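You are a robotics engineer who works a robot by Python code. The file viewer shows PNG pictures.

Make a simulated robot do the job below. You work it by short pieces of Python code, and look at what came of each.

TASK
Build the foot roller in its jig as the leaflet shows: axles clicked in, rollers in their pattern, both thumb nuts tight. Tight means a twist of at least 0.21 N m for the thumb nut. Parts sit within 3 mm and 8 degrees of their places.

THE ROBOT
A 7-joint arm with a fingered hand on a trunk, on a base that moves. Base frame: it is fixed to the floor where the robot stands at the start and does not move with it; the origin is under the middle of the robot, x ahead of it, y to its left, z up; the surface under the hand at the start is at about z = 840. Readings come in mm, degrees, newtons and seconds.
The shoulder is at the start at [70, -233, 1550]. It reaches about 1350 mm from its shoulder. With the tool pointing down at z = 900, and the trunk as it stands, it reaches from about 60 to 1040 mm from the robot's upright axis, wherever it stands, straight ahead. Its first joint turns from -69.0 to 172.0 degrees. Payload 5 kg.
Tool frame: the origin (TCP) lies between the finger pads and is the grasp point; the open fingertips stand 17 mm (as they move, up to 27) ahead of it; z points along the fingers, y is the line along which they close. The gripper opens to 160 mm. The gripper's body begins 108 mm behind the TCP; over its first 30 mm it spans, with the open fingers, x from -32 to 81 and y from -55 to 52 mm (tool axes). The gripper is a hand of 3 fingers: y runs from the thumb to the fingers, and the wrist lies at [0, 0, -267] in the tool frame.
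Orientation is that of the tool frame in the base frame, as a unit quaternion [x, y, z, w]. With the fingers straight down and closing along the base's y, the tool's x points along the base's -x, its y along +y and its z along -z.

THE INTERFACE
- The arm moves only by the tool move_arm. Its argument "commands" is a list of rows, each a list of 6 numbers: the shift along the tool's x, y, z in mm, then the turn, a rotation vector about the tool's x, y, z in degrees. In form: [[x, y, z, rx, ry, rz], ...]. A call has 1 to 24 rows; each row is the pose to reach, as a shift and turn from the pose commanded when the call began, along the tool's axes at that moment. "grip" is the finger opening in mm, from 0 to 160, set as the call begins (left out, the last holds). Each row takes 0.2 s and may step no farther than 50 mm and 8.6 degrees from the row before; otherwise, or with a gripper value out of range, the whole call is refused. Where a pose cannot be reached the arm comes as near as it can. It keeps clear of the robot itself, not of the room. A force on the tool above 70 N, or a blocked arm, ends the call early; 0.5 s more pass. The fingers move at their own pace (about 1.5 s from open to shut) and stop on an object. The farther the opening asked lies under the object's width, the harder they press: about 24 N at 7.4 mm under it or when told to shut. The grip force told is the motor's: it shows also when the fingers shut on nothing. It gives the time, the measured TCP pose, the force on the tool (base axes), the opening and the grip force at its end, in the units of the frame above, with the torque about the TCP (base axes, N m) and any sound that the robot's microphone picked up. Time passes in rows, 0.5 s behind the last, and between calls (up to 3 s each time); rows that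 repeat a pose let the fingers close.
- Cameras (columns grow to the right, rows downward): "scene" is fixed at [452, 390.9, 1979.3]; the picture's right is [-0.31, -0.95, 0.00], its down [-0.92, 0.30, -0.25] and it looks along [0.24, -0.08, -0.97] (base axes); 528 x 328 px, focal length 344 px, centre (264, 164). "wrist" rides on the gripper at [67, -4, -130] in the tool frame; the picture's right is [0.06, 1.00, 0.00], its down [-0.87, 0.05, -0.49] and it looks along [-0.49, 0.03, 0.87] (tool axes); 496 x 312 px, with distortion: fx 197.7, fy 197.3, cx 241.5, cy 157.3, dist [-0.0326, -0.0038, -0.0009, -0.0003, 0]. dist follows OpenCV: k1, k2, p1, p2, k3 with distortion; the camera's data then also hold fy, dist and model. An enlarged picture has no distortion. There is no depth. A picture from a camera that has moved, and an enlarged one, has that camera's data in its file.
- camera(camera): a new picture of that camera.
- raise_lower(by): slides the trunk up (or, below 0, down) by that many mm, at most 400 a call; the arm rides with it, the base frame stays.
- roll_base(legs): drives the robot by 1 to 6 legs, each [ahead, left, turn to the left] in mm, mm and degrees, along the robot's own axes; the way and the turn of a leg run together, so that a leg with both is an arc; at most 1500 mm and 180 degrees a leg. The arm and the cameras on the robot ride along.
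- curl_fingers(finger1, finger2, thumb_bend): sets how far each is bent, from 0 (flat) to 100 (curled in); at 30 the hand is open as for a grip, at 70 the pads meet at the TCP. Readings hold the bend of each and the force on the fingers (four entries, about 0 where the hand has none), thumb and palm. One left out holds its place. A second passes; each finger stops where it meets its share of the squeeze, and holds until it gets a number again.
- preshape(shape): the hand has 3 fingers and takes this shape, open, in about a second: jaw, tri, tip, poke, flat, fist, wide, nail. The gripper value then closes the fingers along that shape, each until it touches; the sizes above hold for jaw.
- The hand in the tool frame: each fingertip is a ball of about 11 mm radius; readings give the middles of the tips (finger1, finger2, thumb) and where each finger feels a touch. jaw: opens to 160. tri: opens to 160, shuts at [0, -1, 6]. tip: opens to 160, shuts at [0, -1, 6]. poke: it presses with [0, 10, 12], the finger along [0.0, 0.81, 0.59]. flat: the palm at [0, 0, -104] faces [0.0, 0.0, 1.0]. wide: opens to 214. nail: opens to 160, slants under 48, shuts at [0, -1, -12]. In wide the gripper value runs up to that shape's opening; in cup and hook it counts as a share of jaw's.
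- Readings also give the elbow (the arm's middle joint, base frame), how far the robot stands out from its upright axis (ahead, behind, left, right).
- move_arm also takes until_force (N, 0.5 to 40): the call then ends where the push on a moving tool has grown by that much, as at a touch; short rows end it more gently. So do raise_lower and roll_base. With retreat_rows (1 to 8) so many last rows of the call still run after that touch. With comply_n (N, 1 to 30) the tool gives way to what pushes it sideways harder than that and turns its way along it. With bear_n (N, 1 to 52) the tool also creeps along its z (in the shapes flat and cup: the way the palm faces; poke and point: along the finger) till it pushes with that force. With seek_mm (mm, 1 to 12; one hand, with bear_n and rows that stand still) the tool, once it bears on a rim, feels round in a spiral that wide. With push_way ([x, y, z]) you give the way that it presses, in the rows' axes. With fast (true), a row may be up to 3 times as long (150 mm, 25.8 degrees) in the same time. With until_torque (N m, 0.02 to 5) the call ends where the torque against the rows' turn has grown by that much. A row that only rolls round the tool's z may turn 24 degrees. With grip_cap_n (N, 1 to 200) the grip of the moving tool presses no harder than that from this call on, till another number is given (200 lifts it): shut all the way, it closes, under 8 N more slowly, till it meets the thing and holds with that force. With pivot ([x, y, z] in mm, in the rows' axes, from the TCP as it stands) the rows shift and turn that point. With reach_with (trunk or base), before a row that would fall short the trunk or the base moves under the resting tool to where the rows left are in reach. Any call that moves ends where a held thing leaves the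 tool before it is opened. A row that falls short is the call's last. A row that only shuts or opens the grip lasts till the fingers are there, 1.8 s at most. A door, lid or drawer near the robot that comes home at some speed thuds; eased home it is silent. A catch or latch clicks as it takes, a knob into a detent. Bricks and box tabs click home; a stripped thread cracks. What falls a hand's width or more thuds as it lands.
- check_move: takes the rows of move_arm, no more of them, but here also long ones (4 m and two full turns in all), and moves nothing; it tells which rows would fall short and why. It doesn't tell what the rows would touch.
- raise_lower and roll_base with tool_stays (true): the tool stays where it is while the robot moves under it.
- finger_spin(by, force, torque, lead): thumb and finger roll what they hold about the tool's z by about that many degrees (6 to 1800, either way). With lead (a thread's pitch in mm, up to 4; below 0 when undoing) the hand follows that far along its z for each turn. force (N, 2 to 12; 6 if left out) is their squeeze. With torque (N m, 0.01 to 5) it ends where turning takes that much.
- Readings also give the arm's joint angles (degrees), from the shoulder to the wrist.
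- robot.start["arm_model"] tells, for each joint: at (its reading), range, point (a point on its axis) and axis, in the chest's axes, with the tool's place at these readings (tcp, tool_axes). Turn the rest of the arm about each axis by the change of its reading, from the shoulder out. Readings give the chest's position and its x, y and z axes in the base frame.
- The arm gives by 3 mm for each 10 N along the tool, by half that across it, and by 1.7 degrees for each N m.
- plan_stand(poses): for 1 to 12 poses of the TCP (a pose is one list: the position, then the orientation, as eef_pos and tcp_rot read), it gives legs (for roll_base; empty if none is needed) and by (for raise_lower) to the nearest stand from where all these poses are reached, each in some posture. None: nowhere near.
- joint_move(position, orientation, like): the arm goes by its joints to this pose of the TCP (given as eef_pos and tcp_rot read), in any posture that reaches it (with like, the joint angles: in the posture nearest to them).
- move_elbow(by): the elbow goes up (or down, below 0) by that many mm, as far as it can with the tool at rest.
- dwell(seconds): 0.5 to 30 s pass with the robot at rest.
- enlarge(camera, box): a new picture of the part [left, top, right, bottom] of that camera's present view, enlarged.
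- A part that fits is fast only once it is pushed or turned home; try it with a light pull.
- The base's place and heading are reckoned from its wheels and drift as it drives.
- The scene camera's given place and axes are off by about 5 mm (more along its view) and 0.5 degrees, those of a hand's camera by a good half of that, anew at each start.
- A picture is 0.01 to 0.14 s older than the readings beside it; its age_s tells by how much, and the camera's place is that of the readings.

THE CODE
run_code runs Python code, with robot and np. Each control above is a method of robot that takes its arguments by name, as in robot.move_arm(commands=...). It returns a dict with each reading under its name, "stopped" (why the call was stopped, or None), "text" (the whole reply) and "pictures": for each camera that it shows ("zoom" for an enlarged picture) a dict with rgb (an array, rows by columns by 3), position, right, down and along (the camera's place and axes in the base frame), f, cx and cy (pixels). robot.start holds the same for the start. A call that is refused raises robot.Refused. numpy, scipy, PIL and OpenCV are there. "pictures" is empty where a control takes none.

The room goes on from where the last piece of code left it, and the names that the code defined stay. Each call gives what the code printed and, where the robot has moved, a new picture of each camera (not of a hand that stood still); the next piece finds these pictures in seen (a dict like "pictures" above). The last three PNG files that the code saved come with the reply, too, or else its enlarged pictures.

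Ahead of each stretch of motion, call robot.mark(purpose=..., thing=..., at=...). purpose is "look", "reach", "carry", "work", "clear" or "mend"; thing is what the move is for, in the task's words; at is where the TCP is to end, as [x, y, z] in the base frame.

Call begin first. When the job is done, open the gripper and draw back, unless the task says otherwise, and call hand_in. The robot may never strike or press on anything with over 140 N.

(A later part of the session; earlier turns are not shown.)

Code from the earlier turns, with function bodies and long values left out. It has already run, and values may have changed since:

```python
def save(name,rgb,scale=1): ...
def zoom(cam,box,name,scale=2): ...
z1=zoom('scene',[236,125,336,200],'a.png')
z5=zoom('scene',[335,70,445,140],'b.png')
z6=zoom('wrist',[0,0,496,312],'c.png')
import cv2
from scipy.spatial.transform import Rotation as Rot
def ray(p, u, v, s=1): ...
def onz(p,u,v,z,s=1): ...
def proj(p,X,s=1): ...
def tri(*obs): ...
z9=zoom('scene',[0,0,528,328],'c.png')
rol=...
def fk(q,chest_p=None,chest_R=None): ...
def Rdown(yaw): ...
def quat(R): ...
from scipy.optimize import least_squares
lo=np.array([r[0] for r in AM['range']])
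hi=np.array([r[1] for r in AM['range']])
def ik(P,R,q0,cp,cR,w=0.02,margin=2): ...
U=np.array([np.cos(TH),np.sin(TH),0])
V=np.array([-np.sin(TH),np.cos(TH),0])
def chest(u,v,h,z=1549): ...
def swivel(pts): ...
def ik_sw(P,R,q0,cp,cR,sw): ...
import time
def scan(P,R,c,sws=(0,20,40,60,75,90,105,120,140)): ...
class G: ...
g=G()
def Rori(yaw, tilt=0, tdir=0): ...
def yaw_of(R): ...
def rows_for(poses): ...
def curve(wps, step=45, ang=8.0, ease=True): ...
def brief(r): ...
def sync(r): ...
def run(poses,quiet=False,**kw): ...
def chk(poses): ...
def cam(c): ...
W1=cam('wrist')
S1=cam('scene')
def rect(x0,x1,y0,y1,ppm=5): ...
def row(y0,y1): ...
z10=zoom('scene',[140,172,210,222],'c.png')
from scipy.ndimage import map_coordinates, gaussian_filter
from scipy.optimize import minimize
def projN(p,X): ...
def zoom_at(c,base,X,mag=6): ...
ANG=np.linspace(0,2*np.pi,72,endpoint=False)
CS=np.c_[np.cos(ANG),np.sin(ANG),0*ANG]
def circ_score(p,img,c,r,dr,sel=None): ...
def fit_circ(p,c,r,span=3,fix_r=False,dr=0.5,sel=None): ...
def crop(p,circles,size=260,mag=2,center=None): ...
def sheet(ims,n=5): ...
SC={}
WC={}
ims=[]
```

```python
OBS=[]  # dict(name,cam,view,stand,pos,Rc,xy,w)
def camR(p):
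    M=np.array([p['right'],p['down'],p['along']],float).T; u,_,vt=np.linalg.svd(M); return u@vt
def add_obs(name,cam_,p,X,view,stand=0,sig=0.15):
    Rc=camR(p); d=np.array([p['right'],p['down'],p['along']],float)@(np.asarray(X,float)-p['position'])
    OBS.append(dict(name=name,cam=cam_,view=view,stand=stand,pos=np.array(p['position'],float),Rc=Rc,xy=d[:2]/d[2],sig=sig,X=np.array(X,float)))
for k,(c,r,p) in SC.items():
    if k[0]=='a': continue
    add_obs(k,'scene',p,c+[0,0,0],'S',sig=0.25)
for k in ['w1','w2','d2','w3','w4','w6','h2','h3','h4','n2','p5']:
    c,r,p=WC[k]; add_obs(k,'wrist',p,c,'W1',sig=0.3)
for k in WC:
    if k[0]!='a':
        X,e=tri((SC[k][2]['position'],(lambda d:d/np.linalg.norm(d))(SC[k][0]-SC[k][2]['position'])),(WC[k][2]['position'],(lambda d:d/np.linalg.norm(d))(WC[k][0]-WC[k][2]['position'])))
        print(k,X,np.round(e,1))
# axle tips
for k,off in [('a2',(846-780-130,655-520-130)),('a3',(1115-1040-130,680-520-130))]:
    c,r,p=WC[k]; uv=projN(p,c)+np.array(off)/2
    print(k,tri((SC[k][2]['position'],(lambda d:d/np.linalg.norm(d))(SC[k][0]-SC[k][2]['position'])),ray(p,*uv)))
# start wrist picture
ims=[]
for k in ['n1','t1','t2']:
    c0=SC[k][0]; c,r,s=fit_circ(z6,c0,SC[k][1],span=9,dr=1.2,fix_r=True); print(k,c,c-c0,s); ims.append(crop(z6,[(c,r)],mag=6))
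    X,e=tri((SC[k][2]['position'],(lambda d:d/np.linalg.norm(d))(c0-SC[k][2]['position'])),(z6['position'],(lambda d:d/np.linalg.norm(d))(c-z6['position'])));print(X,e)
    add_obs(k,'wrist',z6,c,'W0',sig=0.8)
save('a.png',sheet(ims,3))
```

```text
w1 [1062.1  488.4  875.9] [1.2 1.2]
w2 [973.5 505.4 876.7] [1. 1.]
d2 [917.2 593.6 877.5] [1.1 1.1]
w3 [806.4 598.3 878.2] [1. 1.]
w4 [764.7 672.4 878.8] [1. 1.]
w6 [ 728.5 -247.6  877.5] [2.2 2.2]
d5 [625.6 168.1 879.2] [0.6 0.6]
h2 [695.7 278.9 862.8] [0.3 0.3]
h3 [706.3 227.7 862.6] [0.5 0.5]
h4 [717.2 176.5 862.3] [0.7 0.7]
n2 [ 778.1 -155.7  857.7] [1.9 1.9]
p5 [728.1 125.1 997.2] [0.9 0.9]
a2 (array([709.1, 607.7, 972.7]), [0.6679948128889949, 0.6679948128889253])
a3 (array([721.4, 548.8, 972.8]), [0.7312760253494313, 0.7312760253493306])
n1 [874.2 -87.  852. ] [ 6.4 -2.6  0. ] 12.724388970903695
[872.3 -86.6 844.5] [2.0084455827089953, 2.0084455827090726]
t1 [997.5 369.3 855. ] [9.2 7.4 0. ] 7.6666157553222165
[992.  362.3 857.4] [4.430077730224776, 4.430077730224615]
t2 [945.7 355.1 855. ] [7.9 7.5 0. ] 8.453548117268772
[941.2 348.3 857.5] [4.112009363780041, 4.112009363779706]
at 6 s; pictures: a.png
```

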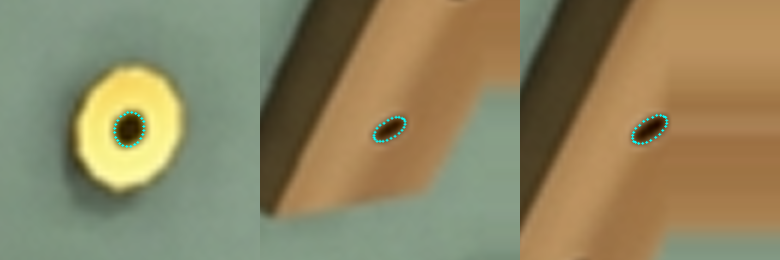

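```python
class BAres: pass
B=BAres(); B.sc=np.zeros(6); B.wm=np.zeros(6); B.st={0:np.zeros(6)}; B.pts={}; B.vw={}
PIV=np.array([750.,250,900])
def rv(x): return Rot.from_rotvec(np.radians(x)).as_matrix()
def cam_true(pos,Rc,cam_,sc,wm,stv,vw=None):
    if cam_=='scene': return pos+Rc@sc[:3],Rc@rv(sc[3:])
    P=pos+Rc@wm[:3]; R=Rc@rv(wm[3:])
    if vw is not None: P=P+vw[:3]; R=rv(vw[3:])@R
    Rs=rv(stv[3:]); return PIV+Rs@(P-PIV)+stv[:3],Rs@R
def constraints(P):
    out=[]
    def same_z(ks,s):
        ks=[k for k in ks if k in P]
        if len(ks)>1:
            z=np.array([P[k][2] for k in ks]); out.extend((z-z.mean())/s)
    same_z([k for k in P if k[0] in 'wrd' and k[1:].isdigit()],0.3); same_z(['h2','h3','h4'],.05); same_z(['t1','t2','t3','t4','t5'],.1); same_z(['n1','n2'],.2); same_z(['p1','p5'],.1); same_z(['a1','a2','a3'],.3)
    out.extend((P['h2']+P['h4']-2*P['h3'])/.1); out.extend((P['p1'][:2]-(2*P['h2']-P['h3'])[:2])/.2); out.extend((P['p5'][:2]-(2*P['h4']-P['h3'])[:2])/.2)
    out.append((np.linalg.norm(P['t1']-P['t5'])-np.linalg.norm(P['p1']-P['p5']))/.15)
    out.append((P['t3'][2]-P['n1'][2]-5)/4)
    return out
def BA(verbose=True):
    names=sorted({o['name'] for o in OBS}); stands=sorted({o['stand'] for o in OBS if o['cam']=='wrist'}); views=sorted({o['view'] for o in OBS if o['cam']=='wrist'})
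    X0={n:B.pts.get(n,[o for o in OBS if o['name']==n][0]['X']) for n in names}
    x0=np.r_[B.sc,B.wm,np.concatenate([B.st.get(s,np.zeros(6)) for s in stands]),np.concatenate([B.vw.get(v,np.zeros(6)) for v in views]),np.concatenate([X0[n] for n in names])]
    def unp(x):
        i=12; stv={s:x[i+6*j:i+6*j+6] for j,s in enumerate(stands)}; i+=6*len(stands)
        vw={v:x[i+6*j:i+6*j+6] for j,v in enumerate(views)}; i+=6*len(views)
        return x[:6],x[6:12],stv,vw,{n:x[i+3*j:i+3*j+3] for j,n in enumerate(names)}
    def res(x,raw=False):
        sc,wm,stv,vw,P=unp(x); out=[]; cache={}; rr=[]
        for o in OBS:
            key=(o['cam'],o['view'])
            if key not in cache: cache[key]=cam_true(o['pos'],o['Rc'],o['cam'],sc,wm,stv.get(o['stand']),vw.get(o['view']))
            C,R=cache[key]; d=R.T@(P[o['name']]-C); e=d[:2]-o['xy']*d[2]; e=e/np.sqrt(1+o['xy']@o['xy']); out.extend(e/o['sig']); rr.append(e)
        if raw: return rr
        out.extend(sc/np.array([5,5,8,.5,.5,.5])); out.extend(wm/np.array([3,3,4,.3,.3,.3]))
        for s in stands: out.extend(stv[s]/(np.array([.01]*3+[.001]*3) if s==0 else np.array([20,20,1,.1,.1,2])))
        for v in views: out.extend(vw[v]/np.array([.3,.3,.3,.05,.05,.05]))
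        out.extend(constraints(P))
        for n in names: out.extend((P[n]-X0[n])/60)
        return np.array(out)
    s=least_squares(res,x0,loss='soft_l1',f_scale=2,x_scale='jac',max_nfev=40)
    B.sc,B.wm,st_,B.vw,B.pts=unp(s.x); B.st.update(st_)
    if verbose:
        print('cost',round(s.cost,1),'scene',np.round(B.sc,2).tolist(),'wrist',np.round(B.wm,2).tolist()); print({k:np.round(v,2).tolist() for k,v in B.st.items()}); print({k:np.round(v,2).tolist() for k,v in B.vw.items()})
        for o,e in zip(OBS,res(s.x,True)):
            if np.linalg.norm(e)>2*o['sig']: print('  res',o['name'],o['view'],np.round(e,2))
BA()
for k,v in B.pts.items(): print(k,v)
print(np.linalg.norm(B.pts['p1']-B.pts['p5'])/4)
```

```text
cost 1.2 scene [0.09, -0.34, -2.15, 0.28, 0.1, 0.04] wrist [0.84, -2.24, -0.85, 0.13, 0.13, -0.02]
{0: [-0.0, 0.0, -0.0, 0.0, 0.0, 0.0]}
{'W0': [-0.01, 0.0, 0.01, 0.0, 0.0, 0.0], 'W1': [0.01, -0.0, -0.01, -0.0, -0.0, 0.0]}
d1 [947.7 735.7 878.4]
d2 [921.9 589.6 878.4]
d3 [764.4 477.8 878.4]
d4 [665.1 477.5 878.4]
d5 [630.6 164.4 878.4]
h2 [700.8 275.2 863. ]
h3 [711.6 224.1 863. ]
h4 [722.3 172.9 863. ]
n1 [871.  -87.3 859.3]
n2 [ 783.1 -158.9  859.3]
p1 [690.1 326.4 997.5]
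p5 [733.1 121.8 997.5]
r1 [996.8 658.9 878.4]
r2 [845.9 728.1 878.4]
r3 [646.7 682.8 878.4]
r4 [803.  386.  878.4]
t1 [990.7 358.2 863.5]
t2 [940.4 344.  863.5]
t3 [890.1 329.8 863.5]
t4 [839.7 315.7 863.5]
t5 [789.5 301.6 863.5]
w1 [1066.5  484.   878.4]
w2 [978.1 501.2 878.4]
w3 [811.1 594.6 878.4]
w4 [769.4 668.8 878.4]
w5 [671.3 409.4 878.4]
w6 [ 733.1 -251.1  878.4]
52.27059226944903
at 6 s; pictures: none, as the robot has not moved
```

```python
def uvz(P): return np.array([np.dot(P,U),np.dot(P,V),P[2]])
def xyz(u,v,z): return u*U+v*V+np.array([0,0,z])
for k,v in B.pts.items(): print(k,uvz(v),end='; ')
print()
r=g.last; cp=np.array(r['chest position']);cR=np.array(r['chest axes']).T; print(cp,r['robot x, y, heading'],r['trunk travel left (down, up)'])
ret=curve([[*g.P,-179,0,0],[950,-10,1235,-179,16,0],[800,0,1200,-179,30,0]],ang=8.4)
q=np.array(r['joint angles'],float)
for P,R in ret:
    q,e,el=ik_sw(P,R,q,cp,cR,5); print(P,q,round(e,1),round(el@V))
chk(ret)
c=chest(190,355,12)
a3=np.array([726,545,1100.])
sol=scan(a3,Rdown(102),c)
for s in sol: print(s)
qe=[s for s in sol if s[0]==120][0][2]
for t in np.linspace(0,1,11):
    tt,R,pts=fk(q+(qe-q)*t,*c); print(round(t,1),uvz(tt),np.round(R[:,2],2).tolist(),round(yaw_of(R)),uvz(pts[3]),uvz(pts[5]))
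```

```text
d1 [1079.   524.4  878.4]; d2 [1023.6  386.9  878.4]; d3 [846.5 309.9 878.4]; d4 [749.3 330.1 878.4]; d5 [650.9  30.8 878.4]; h2 [742.5 124.8 863. ]; h3 [742.5  72.5 863. ]; h4 [742.5  20.3 863. ]; n1 [ 834.3 -265.   859.3]; n2 [ 733.5 -317.   859.3]; p1 [742.5 177.1 997.5]; p5 [742.4 -32.  997.5]; r1 [1111.3  439.2  878.4]; r2 [977.9 538.  878.4]; r3 [773.6 534.8 878.4]; r4 [865.3 212.2 878.4]; t1 [1043.3  146.2  863.5]; t2 [991.2 142.7 863.5]; t3 [939.  139.2 863.5]; t4 [886.8 135.8 863.5]; t5 [834.7 132.3 863.5]; w1 [1143.4  253.7  878.4]; w2 [1060.5  288.7  878.4]; w3 [916.3 414.6 878.4]; w4 [890.8 495.8 878.4]; w5 [741.3 262.2 878.4]; w6 [ 665.6 -396.9  878.4]; 
[   9.4   -1.8 1548.9] [-0.0, 1.1, -0.3] [-940.0, 0.0]
[1072.3  -18.3 1229.3] [ 80.5 -16.7  -7.8  12.8  78.3 -94.2  28.7] 0.0 -189
[1029.2  -15.3 1233.4] [ 79.5 -17.4  -8.2  16.2 117.  -92.8  -9. ] 0.0 -182
[ 985.9  -12.4 1234.9] [  74.1  -10.4   -8.1   33.2  203.3  -84.2 -101.2] 0.0 -248
[ 942.5   -9.5 1234.9] [ 64.6 -12.3 -11.2  57.1 181.  -73.9 -75.4] 0.0 -223
[ 899.4   -6.6 1230.2] [ 57.3 -12.7 -13.9  74.2 175.6 -67.6 -68.3] 0.0 -211
[ 857.3   -3.8 1220. ] [ 51.1 -13.1 -16.6  87.3 171.2 -63.7 -62.4] 0.0 -199
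[ 816.2   -1.1 1206.2] [ 45.2 -13.4 -19.8  97.8 166.5 -61.3 -56.2] 0.0 -187
[ 800.   -0. 1200.] [ 42.9 -13.5 -21.2 101.5 164.5 -60.6 -53.6] 0.0 -182
would fall short: row 3, 4, 5, 6 (row 3: joint 6 at its end (1 is at the shoulder); short by 11.0 mm and 1.0 degrees; another posture of the arm reaches the last pose; with reach_with the robot looks for a place from which the rows are in reach)
fingertips at the last pose, as now bent (base frame): [[816.0, -89.0, 1204.0], [790.0, -89.0, 1189.0], [800.0, 93.0, 1195.0]]
(105, np.float64(10.97424970346242), array([  94.6,   18.7, -107.9,  111.2,  -73. ,   -1.4,    1.5]), array([ 789.8,  143. , 1585.7]))
(120, np.float64(24.83168773497033), array([ 104.8,   14.3, -121.3,  112.4,  -59.2,    3.6,    5. ]), array([ 777.6,  179.9, 1675.4]))
(140, np.float64(9.645092078972311), array([ 116.1,    5.4, -137.4,  113.6,  -40. ,    8.8,   10.8]), array([ 738.4,  254.2, 1775.2]))
0.0 [ 989.7  354.8 1205. ] [0.49, 0.1, -0.86] -167 [ 656.6  266.2 1178.3] [ 854.9  354.8 1435.2]
0.1 [1048.5  295.1 1332.1] [0.74, -0.13, -0.66] -162 [ 696.5  245.7 1217.7] [ 862.3  368.5 1508.4]
0.2 [1088.6  289.9 1511.9] [0.94, -0.23, -0.26] -170 [ 731.4  224.4 1261. ] [ 857.   402.1 1582.2]
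0.3 [1078.4  363.4 1699.4] [0.96, -0.15, 0.22] 132 [ 761.1  202.1 1307.6] [ 835.1  455.3 1639.7]
0.4 [1010.4  507.8 1829.9] [0.78, 0.12, 0.62] 89 [ 785.1  178.8 1356.9] [ 801.1  519.1 1664.9]
0.5 [ 907.2  682.1 1850.1] [0.44, 0.49, 0.75] 83 [ 803.3  154.4 1408.4] [ 765.9  577.9 1649.1]
0.6 [ 809.2  825.3 1745.3] [0.08, 0.83, 0.56] 88 [ 815.4  128.8 1461.5] [ 742.4  614.4 1596.2]
0.7 [ 753.   879.6 1549.1] [-0.15, 0.98, 0.11] 98 [ 821.   102.  1515.4] [ 739.4  614.6 1521. ]
0.8 [ 751.1  813.  1329.9] [-0.21, 0.88, -0.43] 108 [ 820.1   74.2 1569.6] [ 757.4  572.4 1445.1]
0.9 [ 786.3  632.8 1163. ] [-0.12, 0.52, -0.85] 110 [ 812.4   45.3 1623.2] [ 789.3  491.4 1389.1]
1.0 [ 822.8  383.6 1100. ] [0.0, -0.0, -1.0] 102 [ 798.    15.7 1675.4] [ 822.8  383.6 1366.8]
at 6 s; pictures: scene, wrist
```

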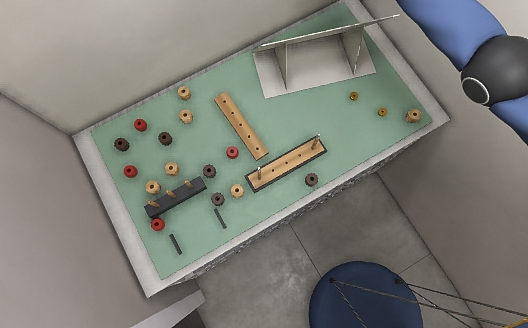

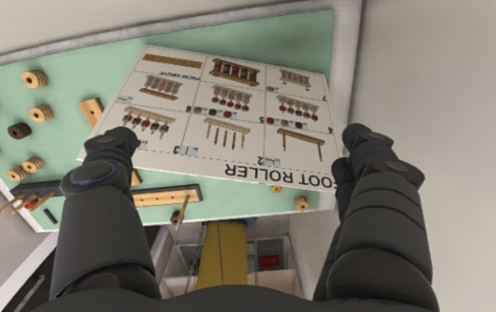

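```python
ret=curve([[*g.P,-179,0,0],[990,-10,1215,-190,17,0],[880,10,1190,-215,27,0],[790,30,1150,-240,32,0]],ang=8.4)
q=np.array([69,-11,-4,36,0,-105,100.])
for P,R in ret:
    q,e,el=ik_sw(P,R,q,cp,cR,0); print(P,q,round(e,1),round(el@V))
chk(ret)
for t in np.linspace(0,1,11):
    tt,R,pts=fk(q+(qe-q)*t,*c); print(round(t,1),uvz(tt),np.round(R[:,2],2).tolist(),round(yaw_of(R)),uvz(pts[3]),uvz(pts[5]))
```

```text
[1072.4  -18.2 1223.4] [  61.3  -10.6   -5.7   51.8   -2.9 -109.2  105.6] 0.0 -240
[1029.9  -14.5 1219.8] [  52.3  -10.2   -7.7   68.9   -7.2 -110.6  114.2] 0.0 -234
[ 987.    -9.6 1214.6] [  45.3   -9.8   -9.5   81.1  -11.5 -110.7  124.2] 0.0 -228
[ 949.3   -3.8 1208.1] [  40.2   -9.5  -11.    89.5  -15.1 -110.5  135.3] 0.0 -223
[ 917.9    2.2 1200.8] [  36.2   -9.3  -12.4   95.4  -18.4 -110.2  146.6] 0.0 -219
[ 888.1    8.4 1192.5] [  32.6   -9.   -13.6  100.3  -21.7 -109.8  158.1] 0.0 -215
[ 857.4   14.7 1182.3] [  29.1   -8.6  -15.   104.8  -25.3 -109.3  170.1] 0.0 -212
[ 828.2   21.  1169.9] [  25.8   -8.2  -16.3  108.5  -29.3 -108.7 -177.4] 0.0 -210
[ 800.6   27.4 1156. ] [  22.8   -7.7  -17.6  111.5  -33.5 -108.1 -164.6] 0.0 -209
[ 790.   30. 1150.] [  21.6   -7.5  -18.1  112.6  -35.1 -107.9 -159.5] 0.0 -208
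every row is in reach
fingertips at the last pose, as now bent (base frame): [[732.0, -27.0, 1108.0], [719.0, -1.0, 1100.0], [859.0, 77.0, 1188.0]]
0.0 [ 980.   384.7 1154.9] [0.52, 0.11, -0.84] 136 [ 500.1  206.1 1048.4] [ 837.2  384.8 1380.3]
0.1 [1008.9  497.2 1260.5] [0.68, 0.31, -0.67] 140 [ 569.   191.3 1085.3] [ 814.8  453.4 1438.2]
0.2 [ 992.2  607.  1340.4] [0.7, 0.51, -0.5] 144 [ 631.3  175.9 1131.1] [ 781.3  511.  1472.8]
0.3 [ 943.8  701.3 1380.7] [0.61, 0.69, -0.39] 146 [ 685.9  159.7 1184.8] [ 746.1  555.  1484. ]
0.4 [ 882.2  768.  1376.8] [0.46, 0.81, -0.37] 144 [ 732.1  142.5 1245.2] [ 717.1  582.9 1475.2]
0.5 [ 825.6  797.5 1334.4] [0.3, 0.85, -0.44] 143 [ 769.1  124.3 1311.1] [ 700.4  593.4 1452. ]
0.6 [ 787.6  784.8 1267.6] [0.17, 0.8, -0.58] 142 [ 796.2  104.8 1381.2] [ 699.4  585.6 1421.6]
0.7 [ 773.8  729.7 1195. ] [0.09, 0.67, -0.74] 139 [ 812.9   84.2 1454.1] [ 714.5  559.6 1391.8]
0.8 [ 781.7  637.6 1134.9] [0.05, 0.47, -0.88] 133 [ 818.9   62.4 1528.5] [ 743.4  516.1 1369.4]
0.9 [ 802.1  518.  1101.1] [0.03, 0.24, -0.97] 121 [ 813.9   39.5 1602.8] [ 781.6  456.7 1360. ]
1.0 [ 822.8  383.6 1100. ] [0.0, -0.0, -1.0] 102 [ 798.    15.7 1675.4] [ 822.8  383.6 1366.8]
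at 6 s; pictures: scene, wrist
```

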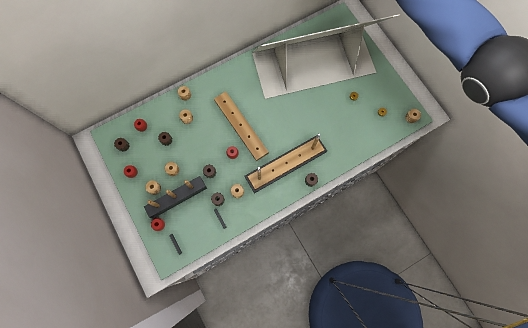

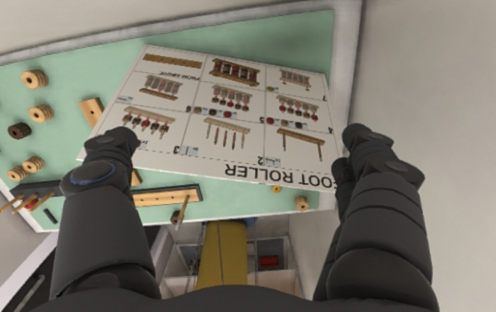

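```python
def jpath(qa,qb,c,n=13):
    T=[];Wp=[];E=[]
    for t in np.linspace(0,1,n):
        tt,R,pts=fk(qa+(qb-qa)*t,*c);T.append(uvz(tt));Wp.append(uvz(pts[5]));E.append(uvz(pts[3]))
    T=np.array(T);d=T[-1]-T[0];s=np.clip((T-T[0])@d/(d@d),0,1)
    return T,np.linalg.norm(T-T[0]-s[:,None]*d,axis=1).max(),np.array(Wp),np.array(E)
qe,e,el=ik_sw(np.array([726,545,1090.]),Rdown(102),qe,*c,112); print(qe)
res=[]
for u0 in (900,980,1040):
  for v0 in (150,280):
    for z0 in (1150,1230):
      for tilt in (35,50,65):
        for td in (-30,-10,12):
            q0,e,el=ik_sw(xyz(u0,v0,z0),Rori(-80,tilt,td),np.array([20,0,0,100,0,-90,0.]),*c,0)
            if e>.5 or np.any(q0<lo+2) or np.any(q0>hi-2): continue
            T,dev,Wp,E=jpath(q0,qe,c,9)
            res.append((round(dev),u0,v0,z0,tilt,td,round(T[:,0].max()),round(T[:,1].max()),round(T[:,2].min()),q0))
res.sort(key=lambda x:x[0])
for x in res[:14]: print(x)
```

```text
[  98.8   16.8 -114.7  111.4  -66.3    0.3    2.7]
(349, 900, 150, 1150, 50, -10, 956, 673, 1090, array([  10.8,   -0.4,   -1.2,  129.4,  -80.9, -107.9,   75.9]))
(351, 900, 280, 1150, 50, 12, 919, 691, 1090, array([ 10.9,  -1.7,  -8. , 129.3, -81.8, -96.3,  89. ]))
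(405, 1040, 150, 1230, 50, -10, 1074, 677, 1090, array([  26.9,   -0.6,   -1. ,  115.4,  -74.8, -108.2,   69.4]))
(407, 980, 150, 1230, 50, -10, 1024, 692, 1090, array([  21.3,   -0.8,   -1.6,  124. ,  -66.6, -109.7,   61.1]))
(410, 900, 150, 1230, 50, -10, 957, 704, 1090, array([  14.4,   -0.8,   -2.7,  134.2,  -59.3, -111.9,   54. ]))
(411, 1040, 280, 1230, 50, 12, 1045, 715, 1090, array([ 25.2,  -3.1,  -6.1, 116.4, -66.7, -95.7,  73. ]))
(421, 1040, 280, 1150, 35, -10, 1078, 717, 1090, array([  27. ,   -5.6,  -10.4,  105.2,  -56.6, -112.5,   63.2]))
(426, 980, 280, 1230, 50, 12, 994, 732, 1090, array([ 19.2,  -3. ,  -8.1, 124.7, -54.7, -98.1,  62.1]))
(428, 900, 150, 1150, 35, -10, 981, 727, 1090, array([  11.9,   -0.7,   -2.8,  128.1,  -38.9, -112.6,   37.5]))
(432, 900, 280, 1230, 50, 12, 925, 737, 1090, array([  12.5,   -2.6,  -10.8,  134.3,  -47.7, -101.5,   56.3]))
(434, 980, 150, 1150, 35, -10, 1049, 720, 1090, array([  18.8,   -0.7,   -1.8,  118.2,  -43.3, -109.8,   41.5]))
(437, 1040, 150, 1150, 35, -10, 1099, 710, 1090, array([  24.2,   -0.6,   -1. ,  110. ,  -48.8, -107.5,   46.7]))
(445, 900, 150, 1150, 50, 12, 960, 737, 1090, array([  1.9,   0. ,   4.3, 133.6, -38.8, -84.8,  38. ]))
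(445, 900, 280, 1150, 35, 12, 953, 752, 1090, array([  11.1,   -2.7,  -12.8,  127.6,  -26.8, -106.7,   38.6]))
at 6 s; pictures: none, as the robot has not moved
```

```python
def selfmotion(P,R,c,q0,sws=range(0,121,15)):
    q=q0.copy();out=[]
    for sw in sws:
        q,e,el=ik_sw(P,R,q,*c,sw);out.append((sw,q.copy(),e,min(np.min(q-lo),np.min(hi-q)),uvz(el)))
    return out
for (u0,v0,z0) in [(950,330,1150),(1000,330,1150)]:
  for tilt in (35,45,55):
    for td in (20,35,50):
        o=selfmotion(xyz(u0,v0,z0),Rori(-179,tilt,td),c,np.array([20,0,0,100,0,-80,90.]))
        print(u0,tilt,td,'margin',[round(x[3]) for x in o],'j7',[round(x[1][6]) for x in o][::2],'j5',[round(x[1][4]) for x in o][::2])
```

```text
950 35 20 margin [12, 13, 11, 8, 4, -13, -27, -38, -49] j7 [135, 110, 95, 92, 98] j5 [-20, 36, 80, 111, 133]
950 35 35 margin [13, 11, 8, -1, -17, -30, -41, -52, -62] j7 [105, 84, 77, 81, 90] j5 [15, 66, 101, 125, 146]
950 35 50 margin [7, 3, -1, -14, -27, -39, -50, -61, -71] j7 [83, 69, 68, 74, 84] j5 [41, 82, 111, 134, 155]
950 45 20 margin [7, 20, 20, 21, -2, -19, -31, -42, -51] j7 [165, 121, 92, 91, 99] j5 [-54, 25, 86, 115, 135]
950 45 35 margin [18, 9, -12, -26, -37, -47, -56, -64, -72] j7 [78, 57, 61, 71, 83] j5 [45, 96, 121, 140, 156]
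950 45 50 margin [11, -7, -21, -34, -45, -55, -65, -74, -84] j7 [54, 48, 54, 64, 76] j5 [72, 105, 129, 149, 168]
950 55 20 margin [18, 15, 18, 19, 20, 15, 18, 20, 20] j7 [58, 85, -128, -94, -74] j5 [66, 66, -63, -66, -54]
950 55 35 margin [4, -7, 5, 15, 19, 19, 19, 19, 17] j7 [168, -167, -148, -130, -113] j5 [-56, -51, -40, -27, -12]
950 55 50 margin [-4, 8, 19, 22, 21, 21, 21, 21, 16] j7 [-159, -152, -142, -131, -119] j5 [-88, -65, -44, -22, -1]
1000 35 20 margin [14, 15, 13, 8, -7, -21, -33, -43, -53] j7 [134, 99, 82, 83, 91] j5 [-20, 46, 91, 117, 137]
1000 35 35 margin [15, 12, 7, -10, -23, -35, -45, -55, -64] j7 [99, 73, 68, 74, 85] j5 [20, 76, 107, 129, 148]
1000 35 50 margin [8, 3, -4, -19, -31, -42, -52, -62, -72] j7 [76, 61, 61, 68, 81] j5 [46, 88, 115, 136, 156]
1000 45 20 margin [-3, 26, 25, -6, -22, -32, -41, -49, -57] j7 [175, 93, 71, 79, 91] j5 [-65, 54, 106, 125, 141]
1000 45 35 margin [-29, -14, -3, 7, 16, 26, 27, 27, 20] j7 [-135, -134, -123, -111, -98] j5 [-113, -87, -68, -49, -30]
1000 45 50 margin [-24, -11, 1, 12, 22, 29, 29, 28, 18] j7 [-139, -136, -128, -117, -105] j5 [-108, -83, -62, -40, -18]
1000 55 20 margin [17, 25, 24, 2, 25, 25, 25, 25, 20] j7 [69, 118, -147, -110, -87] j5 [52, 27, -45, -52, -44]
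1000 55 35 margin [9, -5, 2, 12, 22, 25, 24, 24, 18] j7 [163, -170, -150, -131, -113] j5 [-51, -49, -39, -27, -12]
1000 55 50 margin [1, 11, 17, 22, 27, 27, 27, 26, 17] j7 [-165, -155, -143, -131, -117] j5 [-83, -63, -43, -23, -2]
at 6 s; pictures: none, as the robot has not moved
```

```python
import itertools
res=[]
for j1,j4,(j2,j3),j5,j6 in itertools.product((5,15,25),(95,110,125),((0,0),(10,-15)),(-60,-30,0,30),(-70,-45,-20)):
    q0=np.array([j1,j2,j3,j4,j5,j6,40.])
    t0_,R0,_=fk(q0,*c); p0=uvz(t0_)
    if p0[0]>1110 or p0[2]<1080 or p0[1]>520: continue
    T,dev,Wp,E=jpath(q0,qe,c,7)
    res.append((round(dev),p0.round().tolist(),np.round(R0[:,2],2).tolist(),round(T[:,0].max()),round(T[:,1].max()),round(T[:,2].min()),q0.tolist()))
res.sort(key=lambda x:x[0])
for x in res[:14]: print(x)
print([x for x in res if x[4]<560][:10])
```

```text
(249, [796.0, 503.0, 1200.0], [0.17, 0.98, -0.14], 823, 693, 1088, [5.0, 10.0, -15.0, 125.0, -60.0, -20.0, 40.0])
(271, [848.0, 503.0, 1299.0], [0.18, 0.98, -0.08], 848, 693, 1090, [15.0, 10.0, -15.0, 125.0, -60.0, -20.0, 40.0])
(287, [883.0, 504.0, 1405.0], [0.19, 0.98, -0.01], 883, 693, 1090, [25.0, 10.0, -15.0, 125.0, -60.0, -20.0, 40.0])
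(290, [928.0, 487.0, 1162.0], [0.21, 0.95, -0.22], 928, 695, 1090, [15.0, 10.0, -15.0, 110.0, -60.0, -20.0, 40.0])
(298, [985.0, 488.0, 1284.0], [0.24, 0.96, -0.15], 985, 695, 1090, [25.0, 10.0, -15.0, 110.0, -60.0, -20.0, 40.0])
(305, [847.0, 443.0, 1117.0], [0.4, 0.79, -0.46], 847, 693, 1086, [5.0, 10.0, -15.0, 125.0, -60.0, -45.0, 40.0])
(306, [1053.0, 460.0, 1143.0], [0.25, 0.92, -0.3], 1053, 688, 1090, [25.0, 10.0, -15.0, 95.0, -60.0, -20.0, 40.0])
(316, [914.0, 443.0, 1225.0], [0.47, 0.81, -0.35], 914, 693, 1090, [15.0, 10.0, -15.0, 125.0, -60.0, -45.0, 40.0])
(318, [960.0, 443.0, 1344.0], [0.52, 0.82, -0.24], 960, 693, 1090, [25.0, 10.0, -15.0, 125.0, -60.0, -45.0, 40.0])
(323, [1041.0, 420.0, 1209.0], [0.5, 0.75, -0.43], 1041, 688, 1090, [25.0, 10.0, -15.0, 110.0, -60.0, -45.0, 40.0])
(330, [1064.0, 320.0, 1155.0], [0.66, 0.41, -0.63], 1064, 671, 1090, [25.0, 10.0, -15.0, 110.0, -60.0, -70.0, 40.0])
(333, [948.0, 348.0, 1169.0], [0.67, 0.49, -0.56], 948, 682, 1090, [15.0, 10.0, -15.0, 125.0, -60.0, -70.0, 40.0])
(342, [1003.0, 348.0, 1294.0], [0.75, 0.5, -0.42], 1003, 682, 1090, [25.0, 10.0, -15.0, 125.0, -60.0, -70.0, 40.0])
(380, [938.0, 304.0, 1109.0], [0.7, 0.41, -0.59], 938, 723, 1090, [5.0, 10.0, -15.0, 125.0, -30.0, -70.0, 40.0])
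[]
at 6 s; pictures: none, as the robot has not moved
```

```python
ret=curve([[*g.P,-179,0,8],[1030,-40,1225,-140,20,8],[940,-75,1205,-85,45,8],[870,-105,1170,-30,68,8]],ang=8.0)
print(len(ret))
q=np.array([69,-11,-4,36,0,-105,100.])
for P,R in ret:
    q,e,el=ik_sw(P,R,q,cp,cR,0); print(P,q,round(e,1),uvz(el))
chk(ret)
rw=np.array(rows_for(ret)); print(np.linalg.norm(np.diff(rw[:,3:],axis=0),axis=1), np.linalg.norm(rw[-1,3:]))
tt,R,pts=fk(q,*c); print(uvz(tt))
for x in selfmotion(tt,R,c,q): print(x)
```

```text
22
[1090.6  -21.9 1225. ] [  65.6  -10.6   -4.7   43.3   -0.5 -107.1   97. ] 0.0 [ 550.7 -244.1 1355.6]
[1078.4  -25.2 1225. ] [  61.   -10.2   -5.5   52.5   -1.2 -108.1   90.7] 0.0 [ 533.7 -244.4 1314.5]
[1066.2  -28.7 1225. ] [  57.2   -9.7   -6.2   60.    -1.9 -108.2   84.3] 0.0 [ 516.9 -244.8 1281. ]
[1054.1  -32.3 1225. ] [  53.8   -9.3   -6.7   66.5   -2.5 -107.8   77.9] 0.0 [ 500.1 -245.4 1252.2]
[1042.1  -36.  1225. ] [  50.7   -8.8   -7.1   72.3   -3.3 -107.    71.5] 0.0 [ 483.3 -246.  1226.7]
[1030.2  -39.9 1225. ] [  47.8   -8.4   -7.5   77.5   -4.  -105.9   65. ] 0.0 [ 466.3 -246.8 1203.8]
[1018.2  -44.1 1224.5] [  45.    -7.9   -7.8   82.2   -4.9 -104.5   58.6] 0.0 [ 448.9 -247.7 1182.5]
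[1006.1  -48.5 1223. ] [  42.2   -7.4   -8.    86.7   -5.8 -102.8   52.3] 0.0 [ 430.6 -248.8 1162.3]
[ 994.1  -53.1 1220.7] [  39.5   -6.8   -8.2   90.7   -7.  -100.9   46.1] 0.0 [ 411.6 -250.2 1143.2]
[ 982.1  -57.8 1217.9] [ 36.9  -6.3  -8.2  94.5  -8.5 -98.7  40.1] 0.0 [ 391.9 -251.7 1125.3]
[ 970.3  -62.5 1214.6] [ 34.2  -5.7  -8.2  97.9 -10.5 -96.2  34.7] 0.0 [ 371.7 -253.7 1108.5]
[ 958.9  -67.2 1211.1] [ 31.7  -5.   -7.9 101.  -13.8 -93.6  30.4] 0.0 [ 351.4 -256.3 1093.2]
[ 948.   -71.7 1207.6] [ 29.4  -4.2  -7.2 103.6 -20.1 -90.7  28.8] 0.0 [ 332.  -260.9 1080. ]
[ 937.5  -76.  1204.2] [ 28.6  -2.7  -4.9 105.1 -41.4 -87.4  40.9] 0.0 [ 323.2 -274.7 1075.1]
[ 927.5  -80.2 1200.6] [ 24.8  -0.9  -9.2 108.6 -18.  -84.1  14.9] 3.9 [ 288.1 -282.6 1055.2]
[ 917.7  -84.2 1196.6] [ 22.1  -5.7 -13.7 110.1  31.2 -79.6 -39.6] 0.0 [ 273.1 -228.8 1045.9]
[ 908.2  -88.3 1192.3] [ 18.9  -4.2 -12.1 112.4  16.8 -76.2 -33.8] 0.0 [ 242.8 -238.1 1031.8]
[ 899.   -92.2 1187.7] [ 16.2  -3.4 -11.3 114.1  10.7 -72.4 -35.6] 0.0 [ 217.9 -241.9 1021.8]
[ 890.   -96.1 1182.8] [ 13.8  -2.7 -10.8 115.3   7.4 -68.2 -40. ] 0.0 [ 194.2 -243.8 1013.6]
[ 881.5  -99.8 1177.6] [ 11.4  -2.2 -10.4 116.4   5.4 -63.9 -45.6] 0.0 [ 171.1 -244.8 1006.8]
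[ 873.2 -103.5 1172.2] [  9.1  -1.7 -10.1 117.1   4.  -59.4 -51.7] 0.0 [ 148.6 -245.2 1001.1]
[ 870. -105. 1170.] [  8.2  -1.5 -10.  117.3   3.6 -57.5 -54.3] 0.0 [ 139.8 -245.3  999.2]
every row is in reach
fingertips at the last pose, as now bent (base frame): [[879.0, -22.0, 1209.0], [890.0, -39.0, 1231.0], [862.0, -178.0, 1117.0]]
[7.8 7.8 7.8 7.8 7.8 7.8 7.8 7.8 7.8 7.9 7.9 7.9 7.9 8.  8.1 8.1 8.3 8.4 8.5 8.7 3.5] 154.39971104247573
[1060.1  249.9 1175.6]
(0, array([  8.1,  -1.6,  -9.9, 117.3,   3.6, -57.5, -54.4]), np.float64(6.844340907048876e-13), np.float64(21.398677940118297), array([ 378.6,  143.3, 1000.6]))
(15, array([ 10.8,   9.4, -18.4, 117.3,   6.4, -57.9, -42.8]), np.float64(4.9493363893374144e-12), np.float64(26.67059086497062), array([ 401.4,   41.6, 1011.7]))
(30, array([ 15.1,  19.9, -27.9, 117.3,   8.9, -58.5, -31. ]), np.float64(1.2068915807430083e-11), np.float64(26.693390320191526), array([ 434. ,  -52.7, 1044.6]))
(45, array([ 21.7,  29.5, -39. , 117.3,  11.2, -59.3, -18.9]), np.float64(3.653737757488007e-13), np.float64(26.71956041584214), array([ 474.9, -134.6, 1098.1]))
(60, array([ 31.3,  37.8, -52.8, 117.3,  13.1, -60.2,  -6.3]), np.float64(4.475480602590475e-13), np.float64(26.74467243902123), array([ 521.8, -199.1, 1169.7]))
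(75, array([ 44.7,  43.9, -69.9, 117.2,  14.3, -61.3,   7. ]), np.float64(3.4589442921253065e-13), np.float64(26.763482010804566), array([ 572.5, -241.8, 1256.4]))
(90, array([ 61.3,  46.5, -90.3, 117.2,  14.8, -62.5,  21.2]), np.float64(1.0106914445005073e-12), np.float64(26.77055577705653), array([ 624.2, -259.1, 1354. ]))
(105, array([  78.8,   44.7, -111.4,  117.2,   14.3,  -63.7,   36.6]), np.float64(1.0632955946291503e-10), np.float64(26.76128541125577), array([ 673.5, -247.8, 1457.3]))
(120, array([  93.8,   38.7, -130.1,  117.3,   12.6,  -64.9,   53.4]), np.float64(3.271351123359343e-11), np.float64(16.893512943228984), array([ 717. , -205.8, 1559.6]))
at 6 s; pictures: scene, wrist
```

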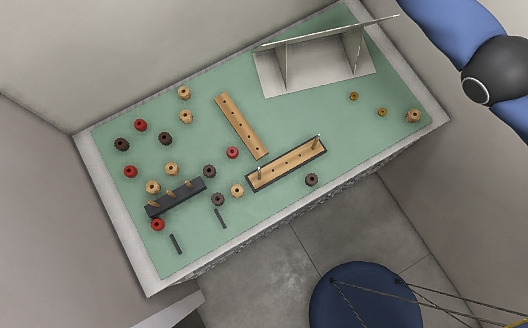

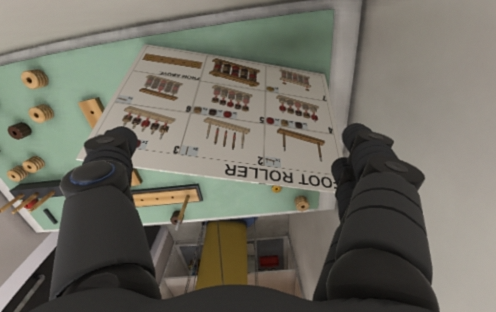

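```python
t0=time.time()
for (u,v,h) in [(190,355,12),(170,355,22)]:
    c=chest(u,v,h);print('stand',u,v,h)
    for nm,z in [('w1',866),('d1',866),('r3',866),('d4',866),('d5',866),('w6',866),('w6',1030),('n2',860),('p5',1040),('p1',1040),('h3',890)]:
        P=B.pts[nm].copy();P[2]=z;o=[];q=qe.copy()
        for sw in (120,105,90):
            q,e,el=ik_sw(P,Rdown(102),q,*c,sw); m=np.minimum(q-lo,hi-q)
            o.append('sw%d m%d(j%d) e%.0f elv%d j7 %d'%(sw,m[:6].min(),m[:6].argmin()+1,e,el@V,q[6]))
        print(' ',nm,z,' | '.join(o))
print(time.time()-t0)
```

```text
stand 190 355 12
  w1 866 sw120 m23(j3) e0 elv79 j7 -43 | sw105 m18(j5) e0 elv68 j7 -53 | sw90 m12(j5) e0 elv65 j7 -61
  d1 866 sw120 m10(j2) e0 elv274 j7 -29 | sw105 m11(j2) e0 elv267 j7 -39 | sw90 m12(j2) e0 elv264 j7 -47
  r3 866 sw120 m17(j2) e0 elv205 j7 7 | sw105 m21(j5) e0 elv158 j7 1 | sw90 m10(j5) e0 elv126 j7 -3
  d4 866 sw120 m16(j3) e0 elv0 j7 -1 | sw105 m20(j5) e0 elv-52 j7 -5 | sw90 m8(j5) e0 elv-83 j7 -10
  d5 866 sw120 m19(j3) e0 elv-322 j7 -30 | sw105 m19(j5) e0 elv-347 j7 -34 | sw90 m6(j5) e0 elv-344 j7 -37
  w6 866 sw120 m32(j5) e0 elv-432 j7 -83 | sw105 m21(j5) e0 elv-425 j7 -89 | sw90 m10(j5) e0 elv-402 j7 -94
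  w6 1030 sw120 m26(j5) e0 elv-434 j7 -76 | sw105 m13(j5) e0 elv-440 j7 -81 | sw90 m-13(j3) e0 elv-430 j7 -84
  n2 860 sw120 m-146(j3) e0 elv-414 j7 -73 | sw105 m-94(j3) e0 elv-413 j7 -79 | sw90 m-61(j3) e0 elv-395 j7 -84
  p5 1040 sw120 m7(j3) e0 elv-342 j7 -31 | sw105 m12(j5) e0 elv-372 j7 -33 | sw90 m-1(j5) e0 elv-376 j7 -35
  p1 1040 sw120 m17(j3) e0 elv-180 j7 -5 | sw105 m12(j5) e0 elv-223 j7 -7 | sw90 m-1(j5) e0 elv-240 j7 -9
  h3 890 sw120 m17(j3) e0 elv-262 j7 -26 | sw105 m19(j5) e0 elv-296 j7 -30 | sw90 m6(j5) e0 elv-303 j7 -33
stand 170 355 22
  w1 866 sw120 m25(j3) e0 elv62 j7 -41 | sw105 m18(j5) e0 elv47 j7 -50 | sw90 m12(j5) e0 elv41 j7 -58
  d1 866 sw120 m22(j3) e0 elv254 j7 -25 | sw105 m18(j5) e0 elv240 j7 -34 | sw90 m12(j5) e0 elv232 j7 -42
  r3 866 sw120 m18(j3) e0 elv209 j7 9 | sw105 m21(j5) e0 elv159 j7 3 | sw90 m10(j5) e0 elv126 j7 -1
  d4 866 sw120 m16(j3) e0 elv0 j7 0 | sw105 m20(j5) e0 elv-53 j7 -5 | sw90 m8(j5) e0 elv-85 j7 -9
  d5 866 sw120 m20(j4) e0 elv-324 j7 -33 | sw105 m19(j5) e0 elv-345 j7 -36 | sw90 m6(j5) e0 elv-339 j7 -39
  w6 866 sw120 m-7(j3) e0 elv-419 j7 -85 | sw105 m-11(j3) e0 elv-410 j7 -91 | sw90 m-8(j3) e0 elv-386 j7 -96
  w6 1030 sw120 m26(j5) e0 elv-420 j7 -78 | sw105 m13(j5) e0 elv-424 j7 -83 | sw90 m0(j5) e0 elv-414 j7 -86
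  n2 860 sw120 m-86(j3) e0 elv-404 j7 -75 | sw105 m-40(j3) e0 elv-402 j7 -81 | sw90 m-27(j3) e0 elv-382 j7 -86
  p5 1040 sw120 m-5(j3) e0 elv-341 j7 -32 | sw105 m12(j5) e0 elv-369 j7 -34 | sw90 m-1(j5) e0 elv-371 j7 -36
  p1 1040 sw120 m13(j3) e0 elv-181 j7 -5 | sw105 m12(j5) e0 elv-225 j7 -7 | sw90 m-2(j5) e0 elv-241 j7 -8
  h3 890 sw120 m18(j3) e0 elv-265 j7 -27 | sw105 m19(j5) e0 elv-297 j7 -31 | sw90 m6(j5) e0 elv-302 j7 -34
2.404538154602051
at 6 s; pictures: none, as the robot has not moved
```

```python
ret=curve([[*g.P,-179,0,8],[1000,-50,1220,-140,20,8],[880,-100,1190,-95,38,8]],ang=8.2)
r=chk(ret); print(len(ret))
assert 'every row' in r['text']
robot.mark(purpose='reach',thing='first axle',at=[726,545,1060])
r=run(ret,grip=60)
assert not r['stopped']
r=robot.roll_base(legs=[[147,405,12.2]]); g.last=r; brief(r); sync(r); print(r['robot x, y, heading'],r['chest position'],r['stands out'],uvz(g.P))
```

```text
every row is in reach
fingertips at the last pose, as now bent (base frame): [[954.0, -94.0, 1242.0], [953.0, -124.0, 1238.0], [809.0, -88.0, 1132.0]]
13
t 9.8 pos [877.2, -98.6, 1190.5] yaw -98.6 zaxis [0.61, 0.08, -0.788] F [1.4, -0.1, 0.1] T [0.01, 0.02, -0.01] gap 59.8 gf 0.0 stopped None
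   q [28.8, 7.1, -25.8, 111.0, 40.1, -100.0, -6.2] elbow v -356 z 1079 ff [0.0, 0.1, 0.0, 0.1, 0.0, 0.1] tips [[14.9, 39.9, 6.1], [-15.4, 40.3, 5.4], [0.7, -41.8, 4.7]]
    {"joints allow a turn about the tool's z of": [200.0, -190.0]}
t 12.9 pos [981.8, 511.2, 1190.9] yaw -85.9 zaxis [0.578, 0.21, -0.789] F [-0.1, -0.2, -0.6] T [-0.02, 0.01, -0.02] gap 59.8 gf 0.1 stopped None
   q [28.9, 7.1, -25.9, 111.0, 40.1, -99.9, -6.2] elbow v 104 z 1080 ff [0.1, 0.0, 0.0, 0.1, 0.0, 0.0] tips [[14.9, 39.9, 6.1], [-15.4, 40.3, 5.4], [0.7, -41.8, 4.7]]
[101.8, 419.8, 12.3] [108.5, 416.9, 1550.7] [931.0, 280.0, 280.0, 369.0] [1066.1  297.8 1190.9]
at 13 s; pictures: scene, wrist
```

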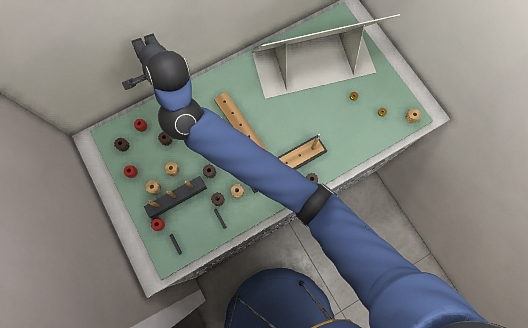

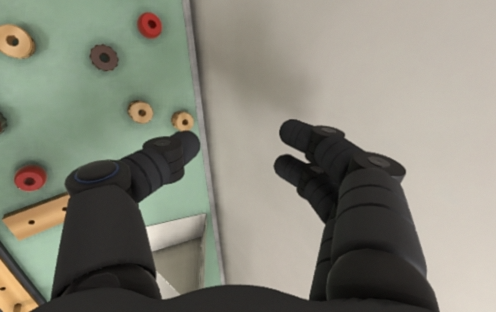

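```python
def cam_true(pos,Rc,cam_,sc,wm,stv,vw=None):
    if cam_=='scene': P=pos+Rc@sc[:3]; R=Rc@rv(sc[3:])
    else:
        P=pos+Rc@wm[:3]; R=Rc@rv(wm[3:])
        if vw is not None: P=P+vw[:3]; R=rv(vw[3:])@R
    Rs=rv(stv[3:]); return PIV+Rs@(P-PIV)+stv[:3],Rs@R
import inspect
CUR=1
def BA(verbose=True):
    names=sorted({o['name'] for o in OBS}); stands=[0]; views=sorted({o['view'] for o in OBS if o['cam']=='wrist'})
    X0={n:B.pts.get(n,[o for o in OBS if o['name']==n][0]['X']) for n in names}
    x0=np.r_[B.sc,B.wm,B.st[0],np.concatenate([B.vw.get(v,np.zeros(6)) for v in views]),np.concatenate([X0[n] for n in names])]
    ni={n:j for j,n in enumerate(names)}; groups={}
    for o in OBS: groups.setdefault((o['cam'],o['view']),[]).append(o)
    GG=[(k,os_[0],np.array([ni[o['name']] for o in os_]),np.array([o['xy'] for o in os_]),np.array([o['sig'] for o in os_]),os_) for k,os_ in groups.items()]
    def unp(x):
        i=18; vw={v:x[i+6*j:i+6*j+6] for j,v in enumerate(views)}; i+=6*len(views)
        return x[:6],x[6:12],x[12:18],vw,x[i:].reshape(-1,3)
    X0a=np.array([X0[n] for n in names])
    def res(x,raw=False):
        sc,wm,s0,vw,PA=unp(x); out=[]; rr=[]
        for k,o,idx,xy,sig,os_ in GG:
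            C,R=cam_true(o['pos'],o['Rc'],o['cam'],sc,wm,s0 if o['stand']==0 else np.zeros(6),vw.get(o['view']))
            d=(PA[idx]-C)@R; e=(d[:,:2]-xy*d[:,2:])/np.sqrt(1+(xy**2).sum(1))[:,None]; out.append((e/sig[:,None]).ravel()); rr+=list(zip(os_,e))
        if raw: return rr
        out+= [sc/np.array([5,5,8,.5,.5,.5]),wm/np.array([3,3,4,.3,.3,.3]),s0/np.array([20,20,2,.15,.15,2])]
        for v in views: out.append(vw[v]/np.array([.3,.3,.3,.05,.05,.05]))
        out.append(np.array(constraints(dict(zip(names,PA))))); out.append((PA-X0a).ravel()/60)
        return np.concatenate(out)
    s=least_squares(res,x0,loss='soft_l1',f_scale=2,x_scale='jac',max_nfev=30)
    B.sc,B.wm,B.st[0],B.vw,PA=unp(s.x); B.pts=dict(zip(names,PA))
    if verbose:
        print('cost',round(s.cost,1),'scene',np.round(B.sc,2).tolist(),'wrist',np.round(B.wm,2).tolist(),'stand',np.round(B.st[0],2).tolist()); print({k:np.round(v,2).tolist() for k,v in B.vw.items()})
        for o,e in res(s.x,True):
            if np.linalg.norm(e)>2*o['sig']: print('  res',o['name'],o['view'],np.round(e,2))
def corr(p,c):
    # picture with corrected camera pose (present robot frame)
    Rc=camR(p); C,R=cam_true(np.array(p['position'],float),Rc,c,B.sc,B.wm,B.st[0] if c=='scene' else np.zeros(6))
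    q=dict(p); q.update(position=C,right=R[:,0],down=R[:,1],along=R[:,2],nom=(np.array(p['position'],float),Rc)); return q
def ccam(c): return corr(cam(c),c)
def czoom(c,base,X,mag=6): return corr(zoom_at(c,base,X,mag),c)
def obs(name,c,p,X,view,sig):
    d=np.array([p['right'],p['down'],p['along']])@(np.asarray(X,float)-p['position'])
    OBS.append(dict(name=name,cam=c,view=view,stand=0 if c=='scene' else 1,pos=p['nom'][0],Rc=p['nom'][1],xy=d[:2]/d[2],sig=sig,X=np.array(X,float)))
RAD={k:(6.75 if k[0] in 'wrd' else {'h':4.33,'t':4.66,'n':4.25,'p':3.0,'a':3.0}[k[0]]) for k in SC}
def look_feats(ks,span=6,c='wrist',mag=5,fn='a.png'):
    base=ccam(c); out={}; ims=[]
    for k in ks:
        c0=B.pts[k]; uv=proj(base,c0); H,Wd=base['rgb'].shape[:2]
        if not(4<uv[0]<Wd-4 and 4<uv[1]<H-4): print(k,'out of view'); continue
        p=czoom(c,base,c0,mag); cc,r,s=fit_circ(p,c0,RAD[k],span=span,dr=0.55,fix_r=True); out[k]=(p,cc)
        print(k,np.round(cc-c0,2)[:2].tolist(),round(s,1),end='; '); im=crop(p,[(cc,r)],size=220,mag=2 if c=='scene' else 1.5); cv2.putText(im,k,(4,18),0,.6,(255,255,0),2); ims.append(im)
    print(); save(fn,sheet(ims,6)); return out
F2=look_feats(['w1','w2','d2','r1','w3','r4','t3','t4','t5','h3','h4','d3'],span=14)
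```

```text
w1 [4.45, -3.34] 9.6; w2 [4.26, -3.46] 8.8; d2 [3.63, -3.82] 5.2; r1 [4.04, -3.19] 7.1; w3 [3.92, -3.57] 10.4; r4 [4.22, -3.82] 6.9; t3 [-10.32, 10.31] 2.5; t4 [4.29, -3.5] 8.7; t5 [4.42, -3.65] 13.2; h3 out of view
h4 out of view
d3 out of view
at 13 s; pictures: a.png
```

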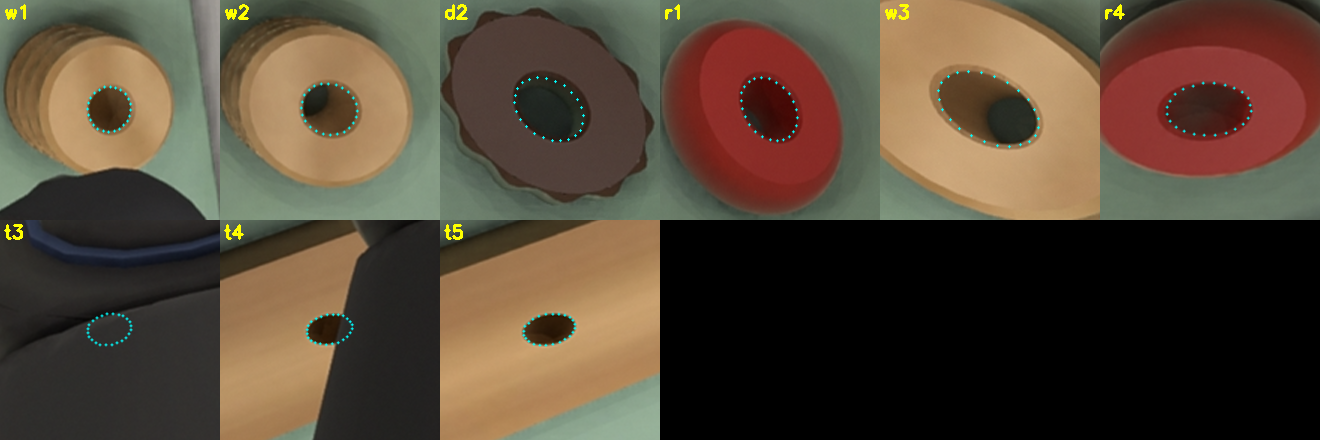

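```python
for k in ['w1','w2','r1','w3','r4','t4','t5']: obs(k,'wrist',*F2[k],'W2',0.3)
obs('d2','wrist',*F2['d2'],'W2',0.7)
BA()
r=g.last; cp=np.array(r['chest position']);cR=np.array(r['chest axes']).T
# present orientation in my (yaw,tilt,dir) form
def ori_params(R):
    z=R[:,2]; tilt=np.degrees(np.arccos(-z[2])); td=np.degrees(np.arctan2(z[1],z[0]))
    Rt=Rori(0,tilt,td)@Rdown(0).T; return yaw_of(Rt.T@R),tilt,td
print(ori_params(g.R))
y0,t0_,d0=ori_params(g.R)
pth=curve([[*g.P,y0,t0_,d0],[*xyz(1050,280,1170),-45,68,22]],ang=8.2)
q=np.array([25,0,-10,111,0,-100,20.])
for P,R in pth:
    q,e,el=ik_sw(P,R,q,cp,cR,15); print(P,q,round(e,1),uvz(el))
chk(pth)
for x in selfmotion(P,R,(cp,cR),q,range(15,121,15)): print(x)
```

```text
cost 1.4 scene [0.23, -1.08, -1.72, 0.29, 0.11, 0.05] wrist [0.92, -1.91, -1.43, 0.1, 0.12, -0.01] stand [3.8, -2.93, 0.14, 0.0, -0.01, 0.06]
{'W0': [-0.01, 0.01, 0.01, 0.0, 0.0, -0.0], 'W1': [0.01, -0.01, -0.01, -0.0, -0.0, 0.0], 'W2': [-0.0, 0.0, -0.0, -0.0, 0.0, -0.0]}
(np.float64(-82.71374357558793), np.float64(37.91358967869152), np.float64(19.948223832862595))
[ 980.6  509.1 1188.8] [ 26.4   4.8 -22.8 111.2  39.3 -95.5 -12.7] 0.0 [ 537.8  126.2 1064.8]
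[ 978.6  505.7 1185.3] [ 26.6   3.4 -25.6 111.2  67.8 -90.1 -45.1] 0.0 [ 538.4  141.4 1064.5]
[ 976.6  502.2 1181.8] [ 25.2  10.5 -11.  113.2 -63.7 -77.8  69.7] 0.0 [ 526.6   63.2 1066.5]
[ 974.5  498.8 1178.4] [ 17.4   9.9 -13.6 116.5 -23.  -74.   25.4] 0.0 [ 458.6   69.8 1033.2]
[ 972.5  495.3 1174.9] [ 13.8   9.8 -15.1 117.5  -8.3 -67.5   5.9] 0.0 [ 425.    71.4 1021.1]
[ 970.5  491.9 1171.4] [ 10.9  10.  -15.5 117.8  -2.5 -60.2  -5.4] 0.0 [ 398.1   69.6 1013.6]
[ 969.7  490.5 1170. ] [  9.8  10.1 -15.6 117.8  -1.2 -57.2  -9. ] 0.0 [ 388.1   68.7 1011.2]
every row is in reach
fingertips at the last pose, as now bent (base frame): [[974.0, 524.0, 1196.0], [988.0, 500.0, 1207.0], [966.0, 471.0, 1132.0]]
(15, array([  9.8,  10.1, -15.6, 117.8,  -1.2, -57.2,  -9. ]), np.float64(4.818262807650858e-13), np.float64(26.15711205468682), array([ 388.1,   68.7, 1011.2]))
(30, array([ 13.9,  20.7, -25.1, 117.8,   2. , -57.3,   2.3]), np.float64(3.063810242269647e-11), np.float64(26.158123634622797), array([ 419.1,  -26.5, 1044.4]))
(45, array([ 20.3,  30.6, -36.3, 117.8,   5.2, -57.5,  13.7]), np.float64(5.356383354728825e-13), np.float64(26.17056326602041), array([ 458.9, -109.2, 1098.2]))
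(60, array([ 29.8,  39.2, -50.3, 117.8,   8.2, -58.1,  25.4]), np.float64(4.383342076135134e-13), np.float64(26.19301168700315), array([ 505.6, -174.3, 1169.9]))
(75, array([ 43.2,  45.5, -68. , 117.8,  11. , -58.8,  37.5]), np.float64(7.043843552279106e-13), np.float64(26.222643857883554), array([ 556.6, -217.4, 1256.1]))
(90, array([ 60.2,  48.3, -89.2, 117.7,  13.4, -59.8,  50.1]), np.float64(1.1699276158409325e-12), np.float64(26.255288543681857), array([ 609. , -234.8, 1352.3]))
(105, array([  78. ,   46.6, -111.1,  117.7,   15.2,  -60.9,   63.4]), np.float64(7.987446630839387e-13), np.float64(26.285170227492316), array([ 659.4, -224.2, 1452.9]))
(120, array([  93.1,   40.7, -130.5,  117.7,   16.3,  -62.2,   77.7]), np.float64(9.604987222549208e-12), np.float64(16.53346930794268), array([ 704.5, -184.4, 1551.7]))
at 13 s; pictures: scene, wrist
```

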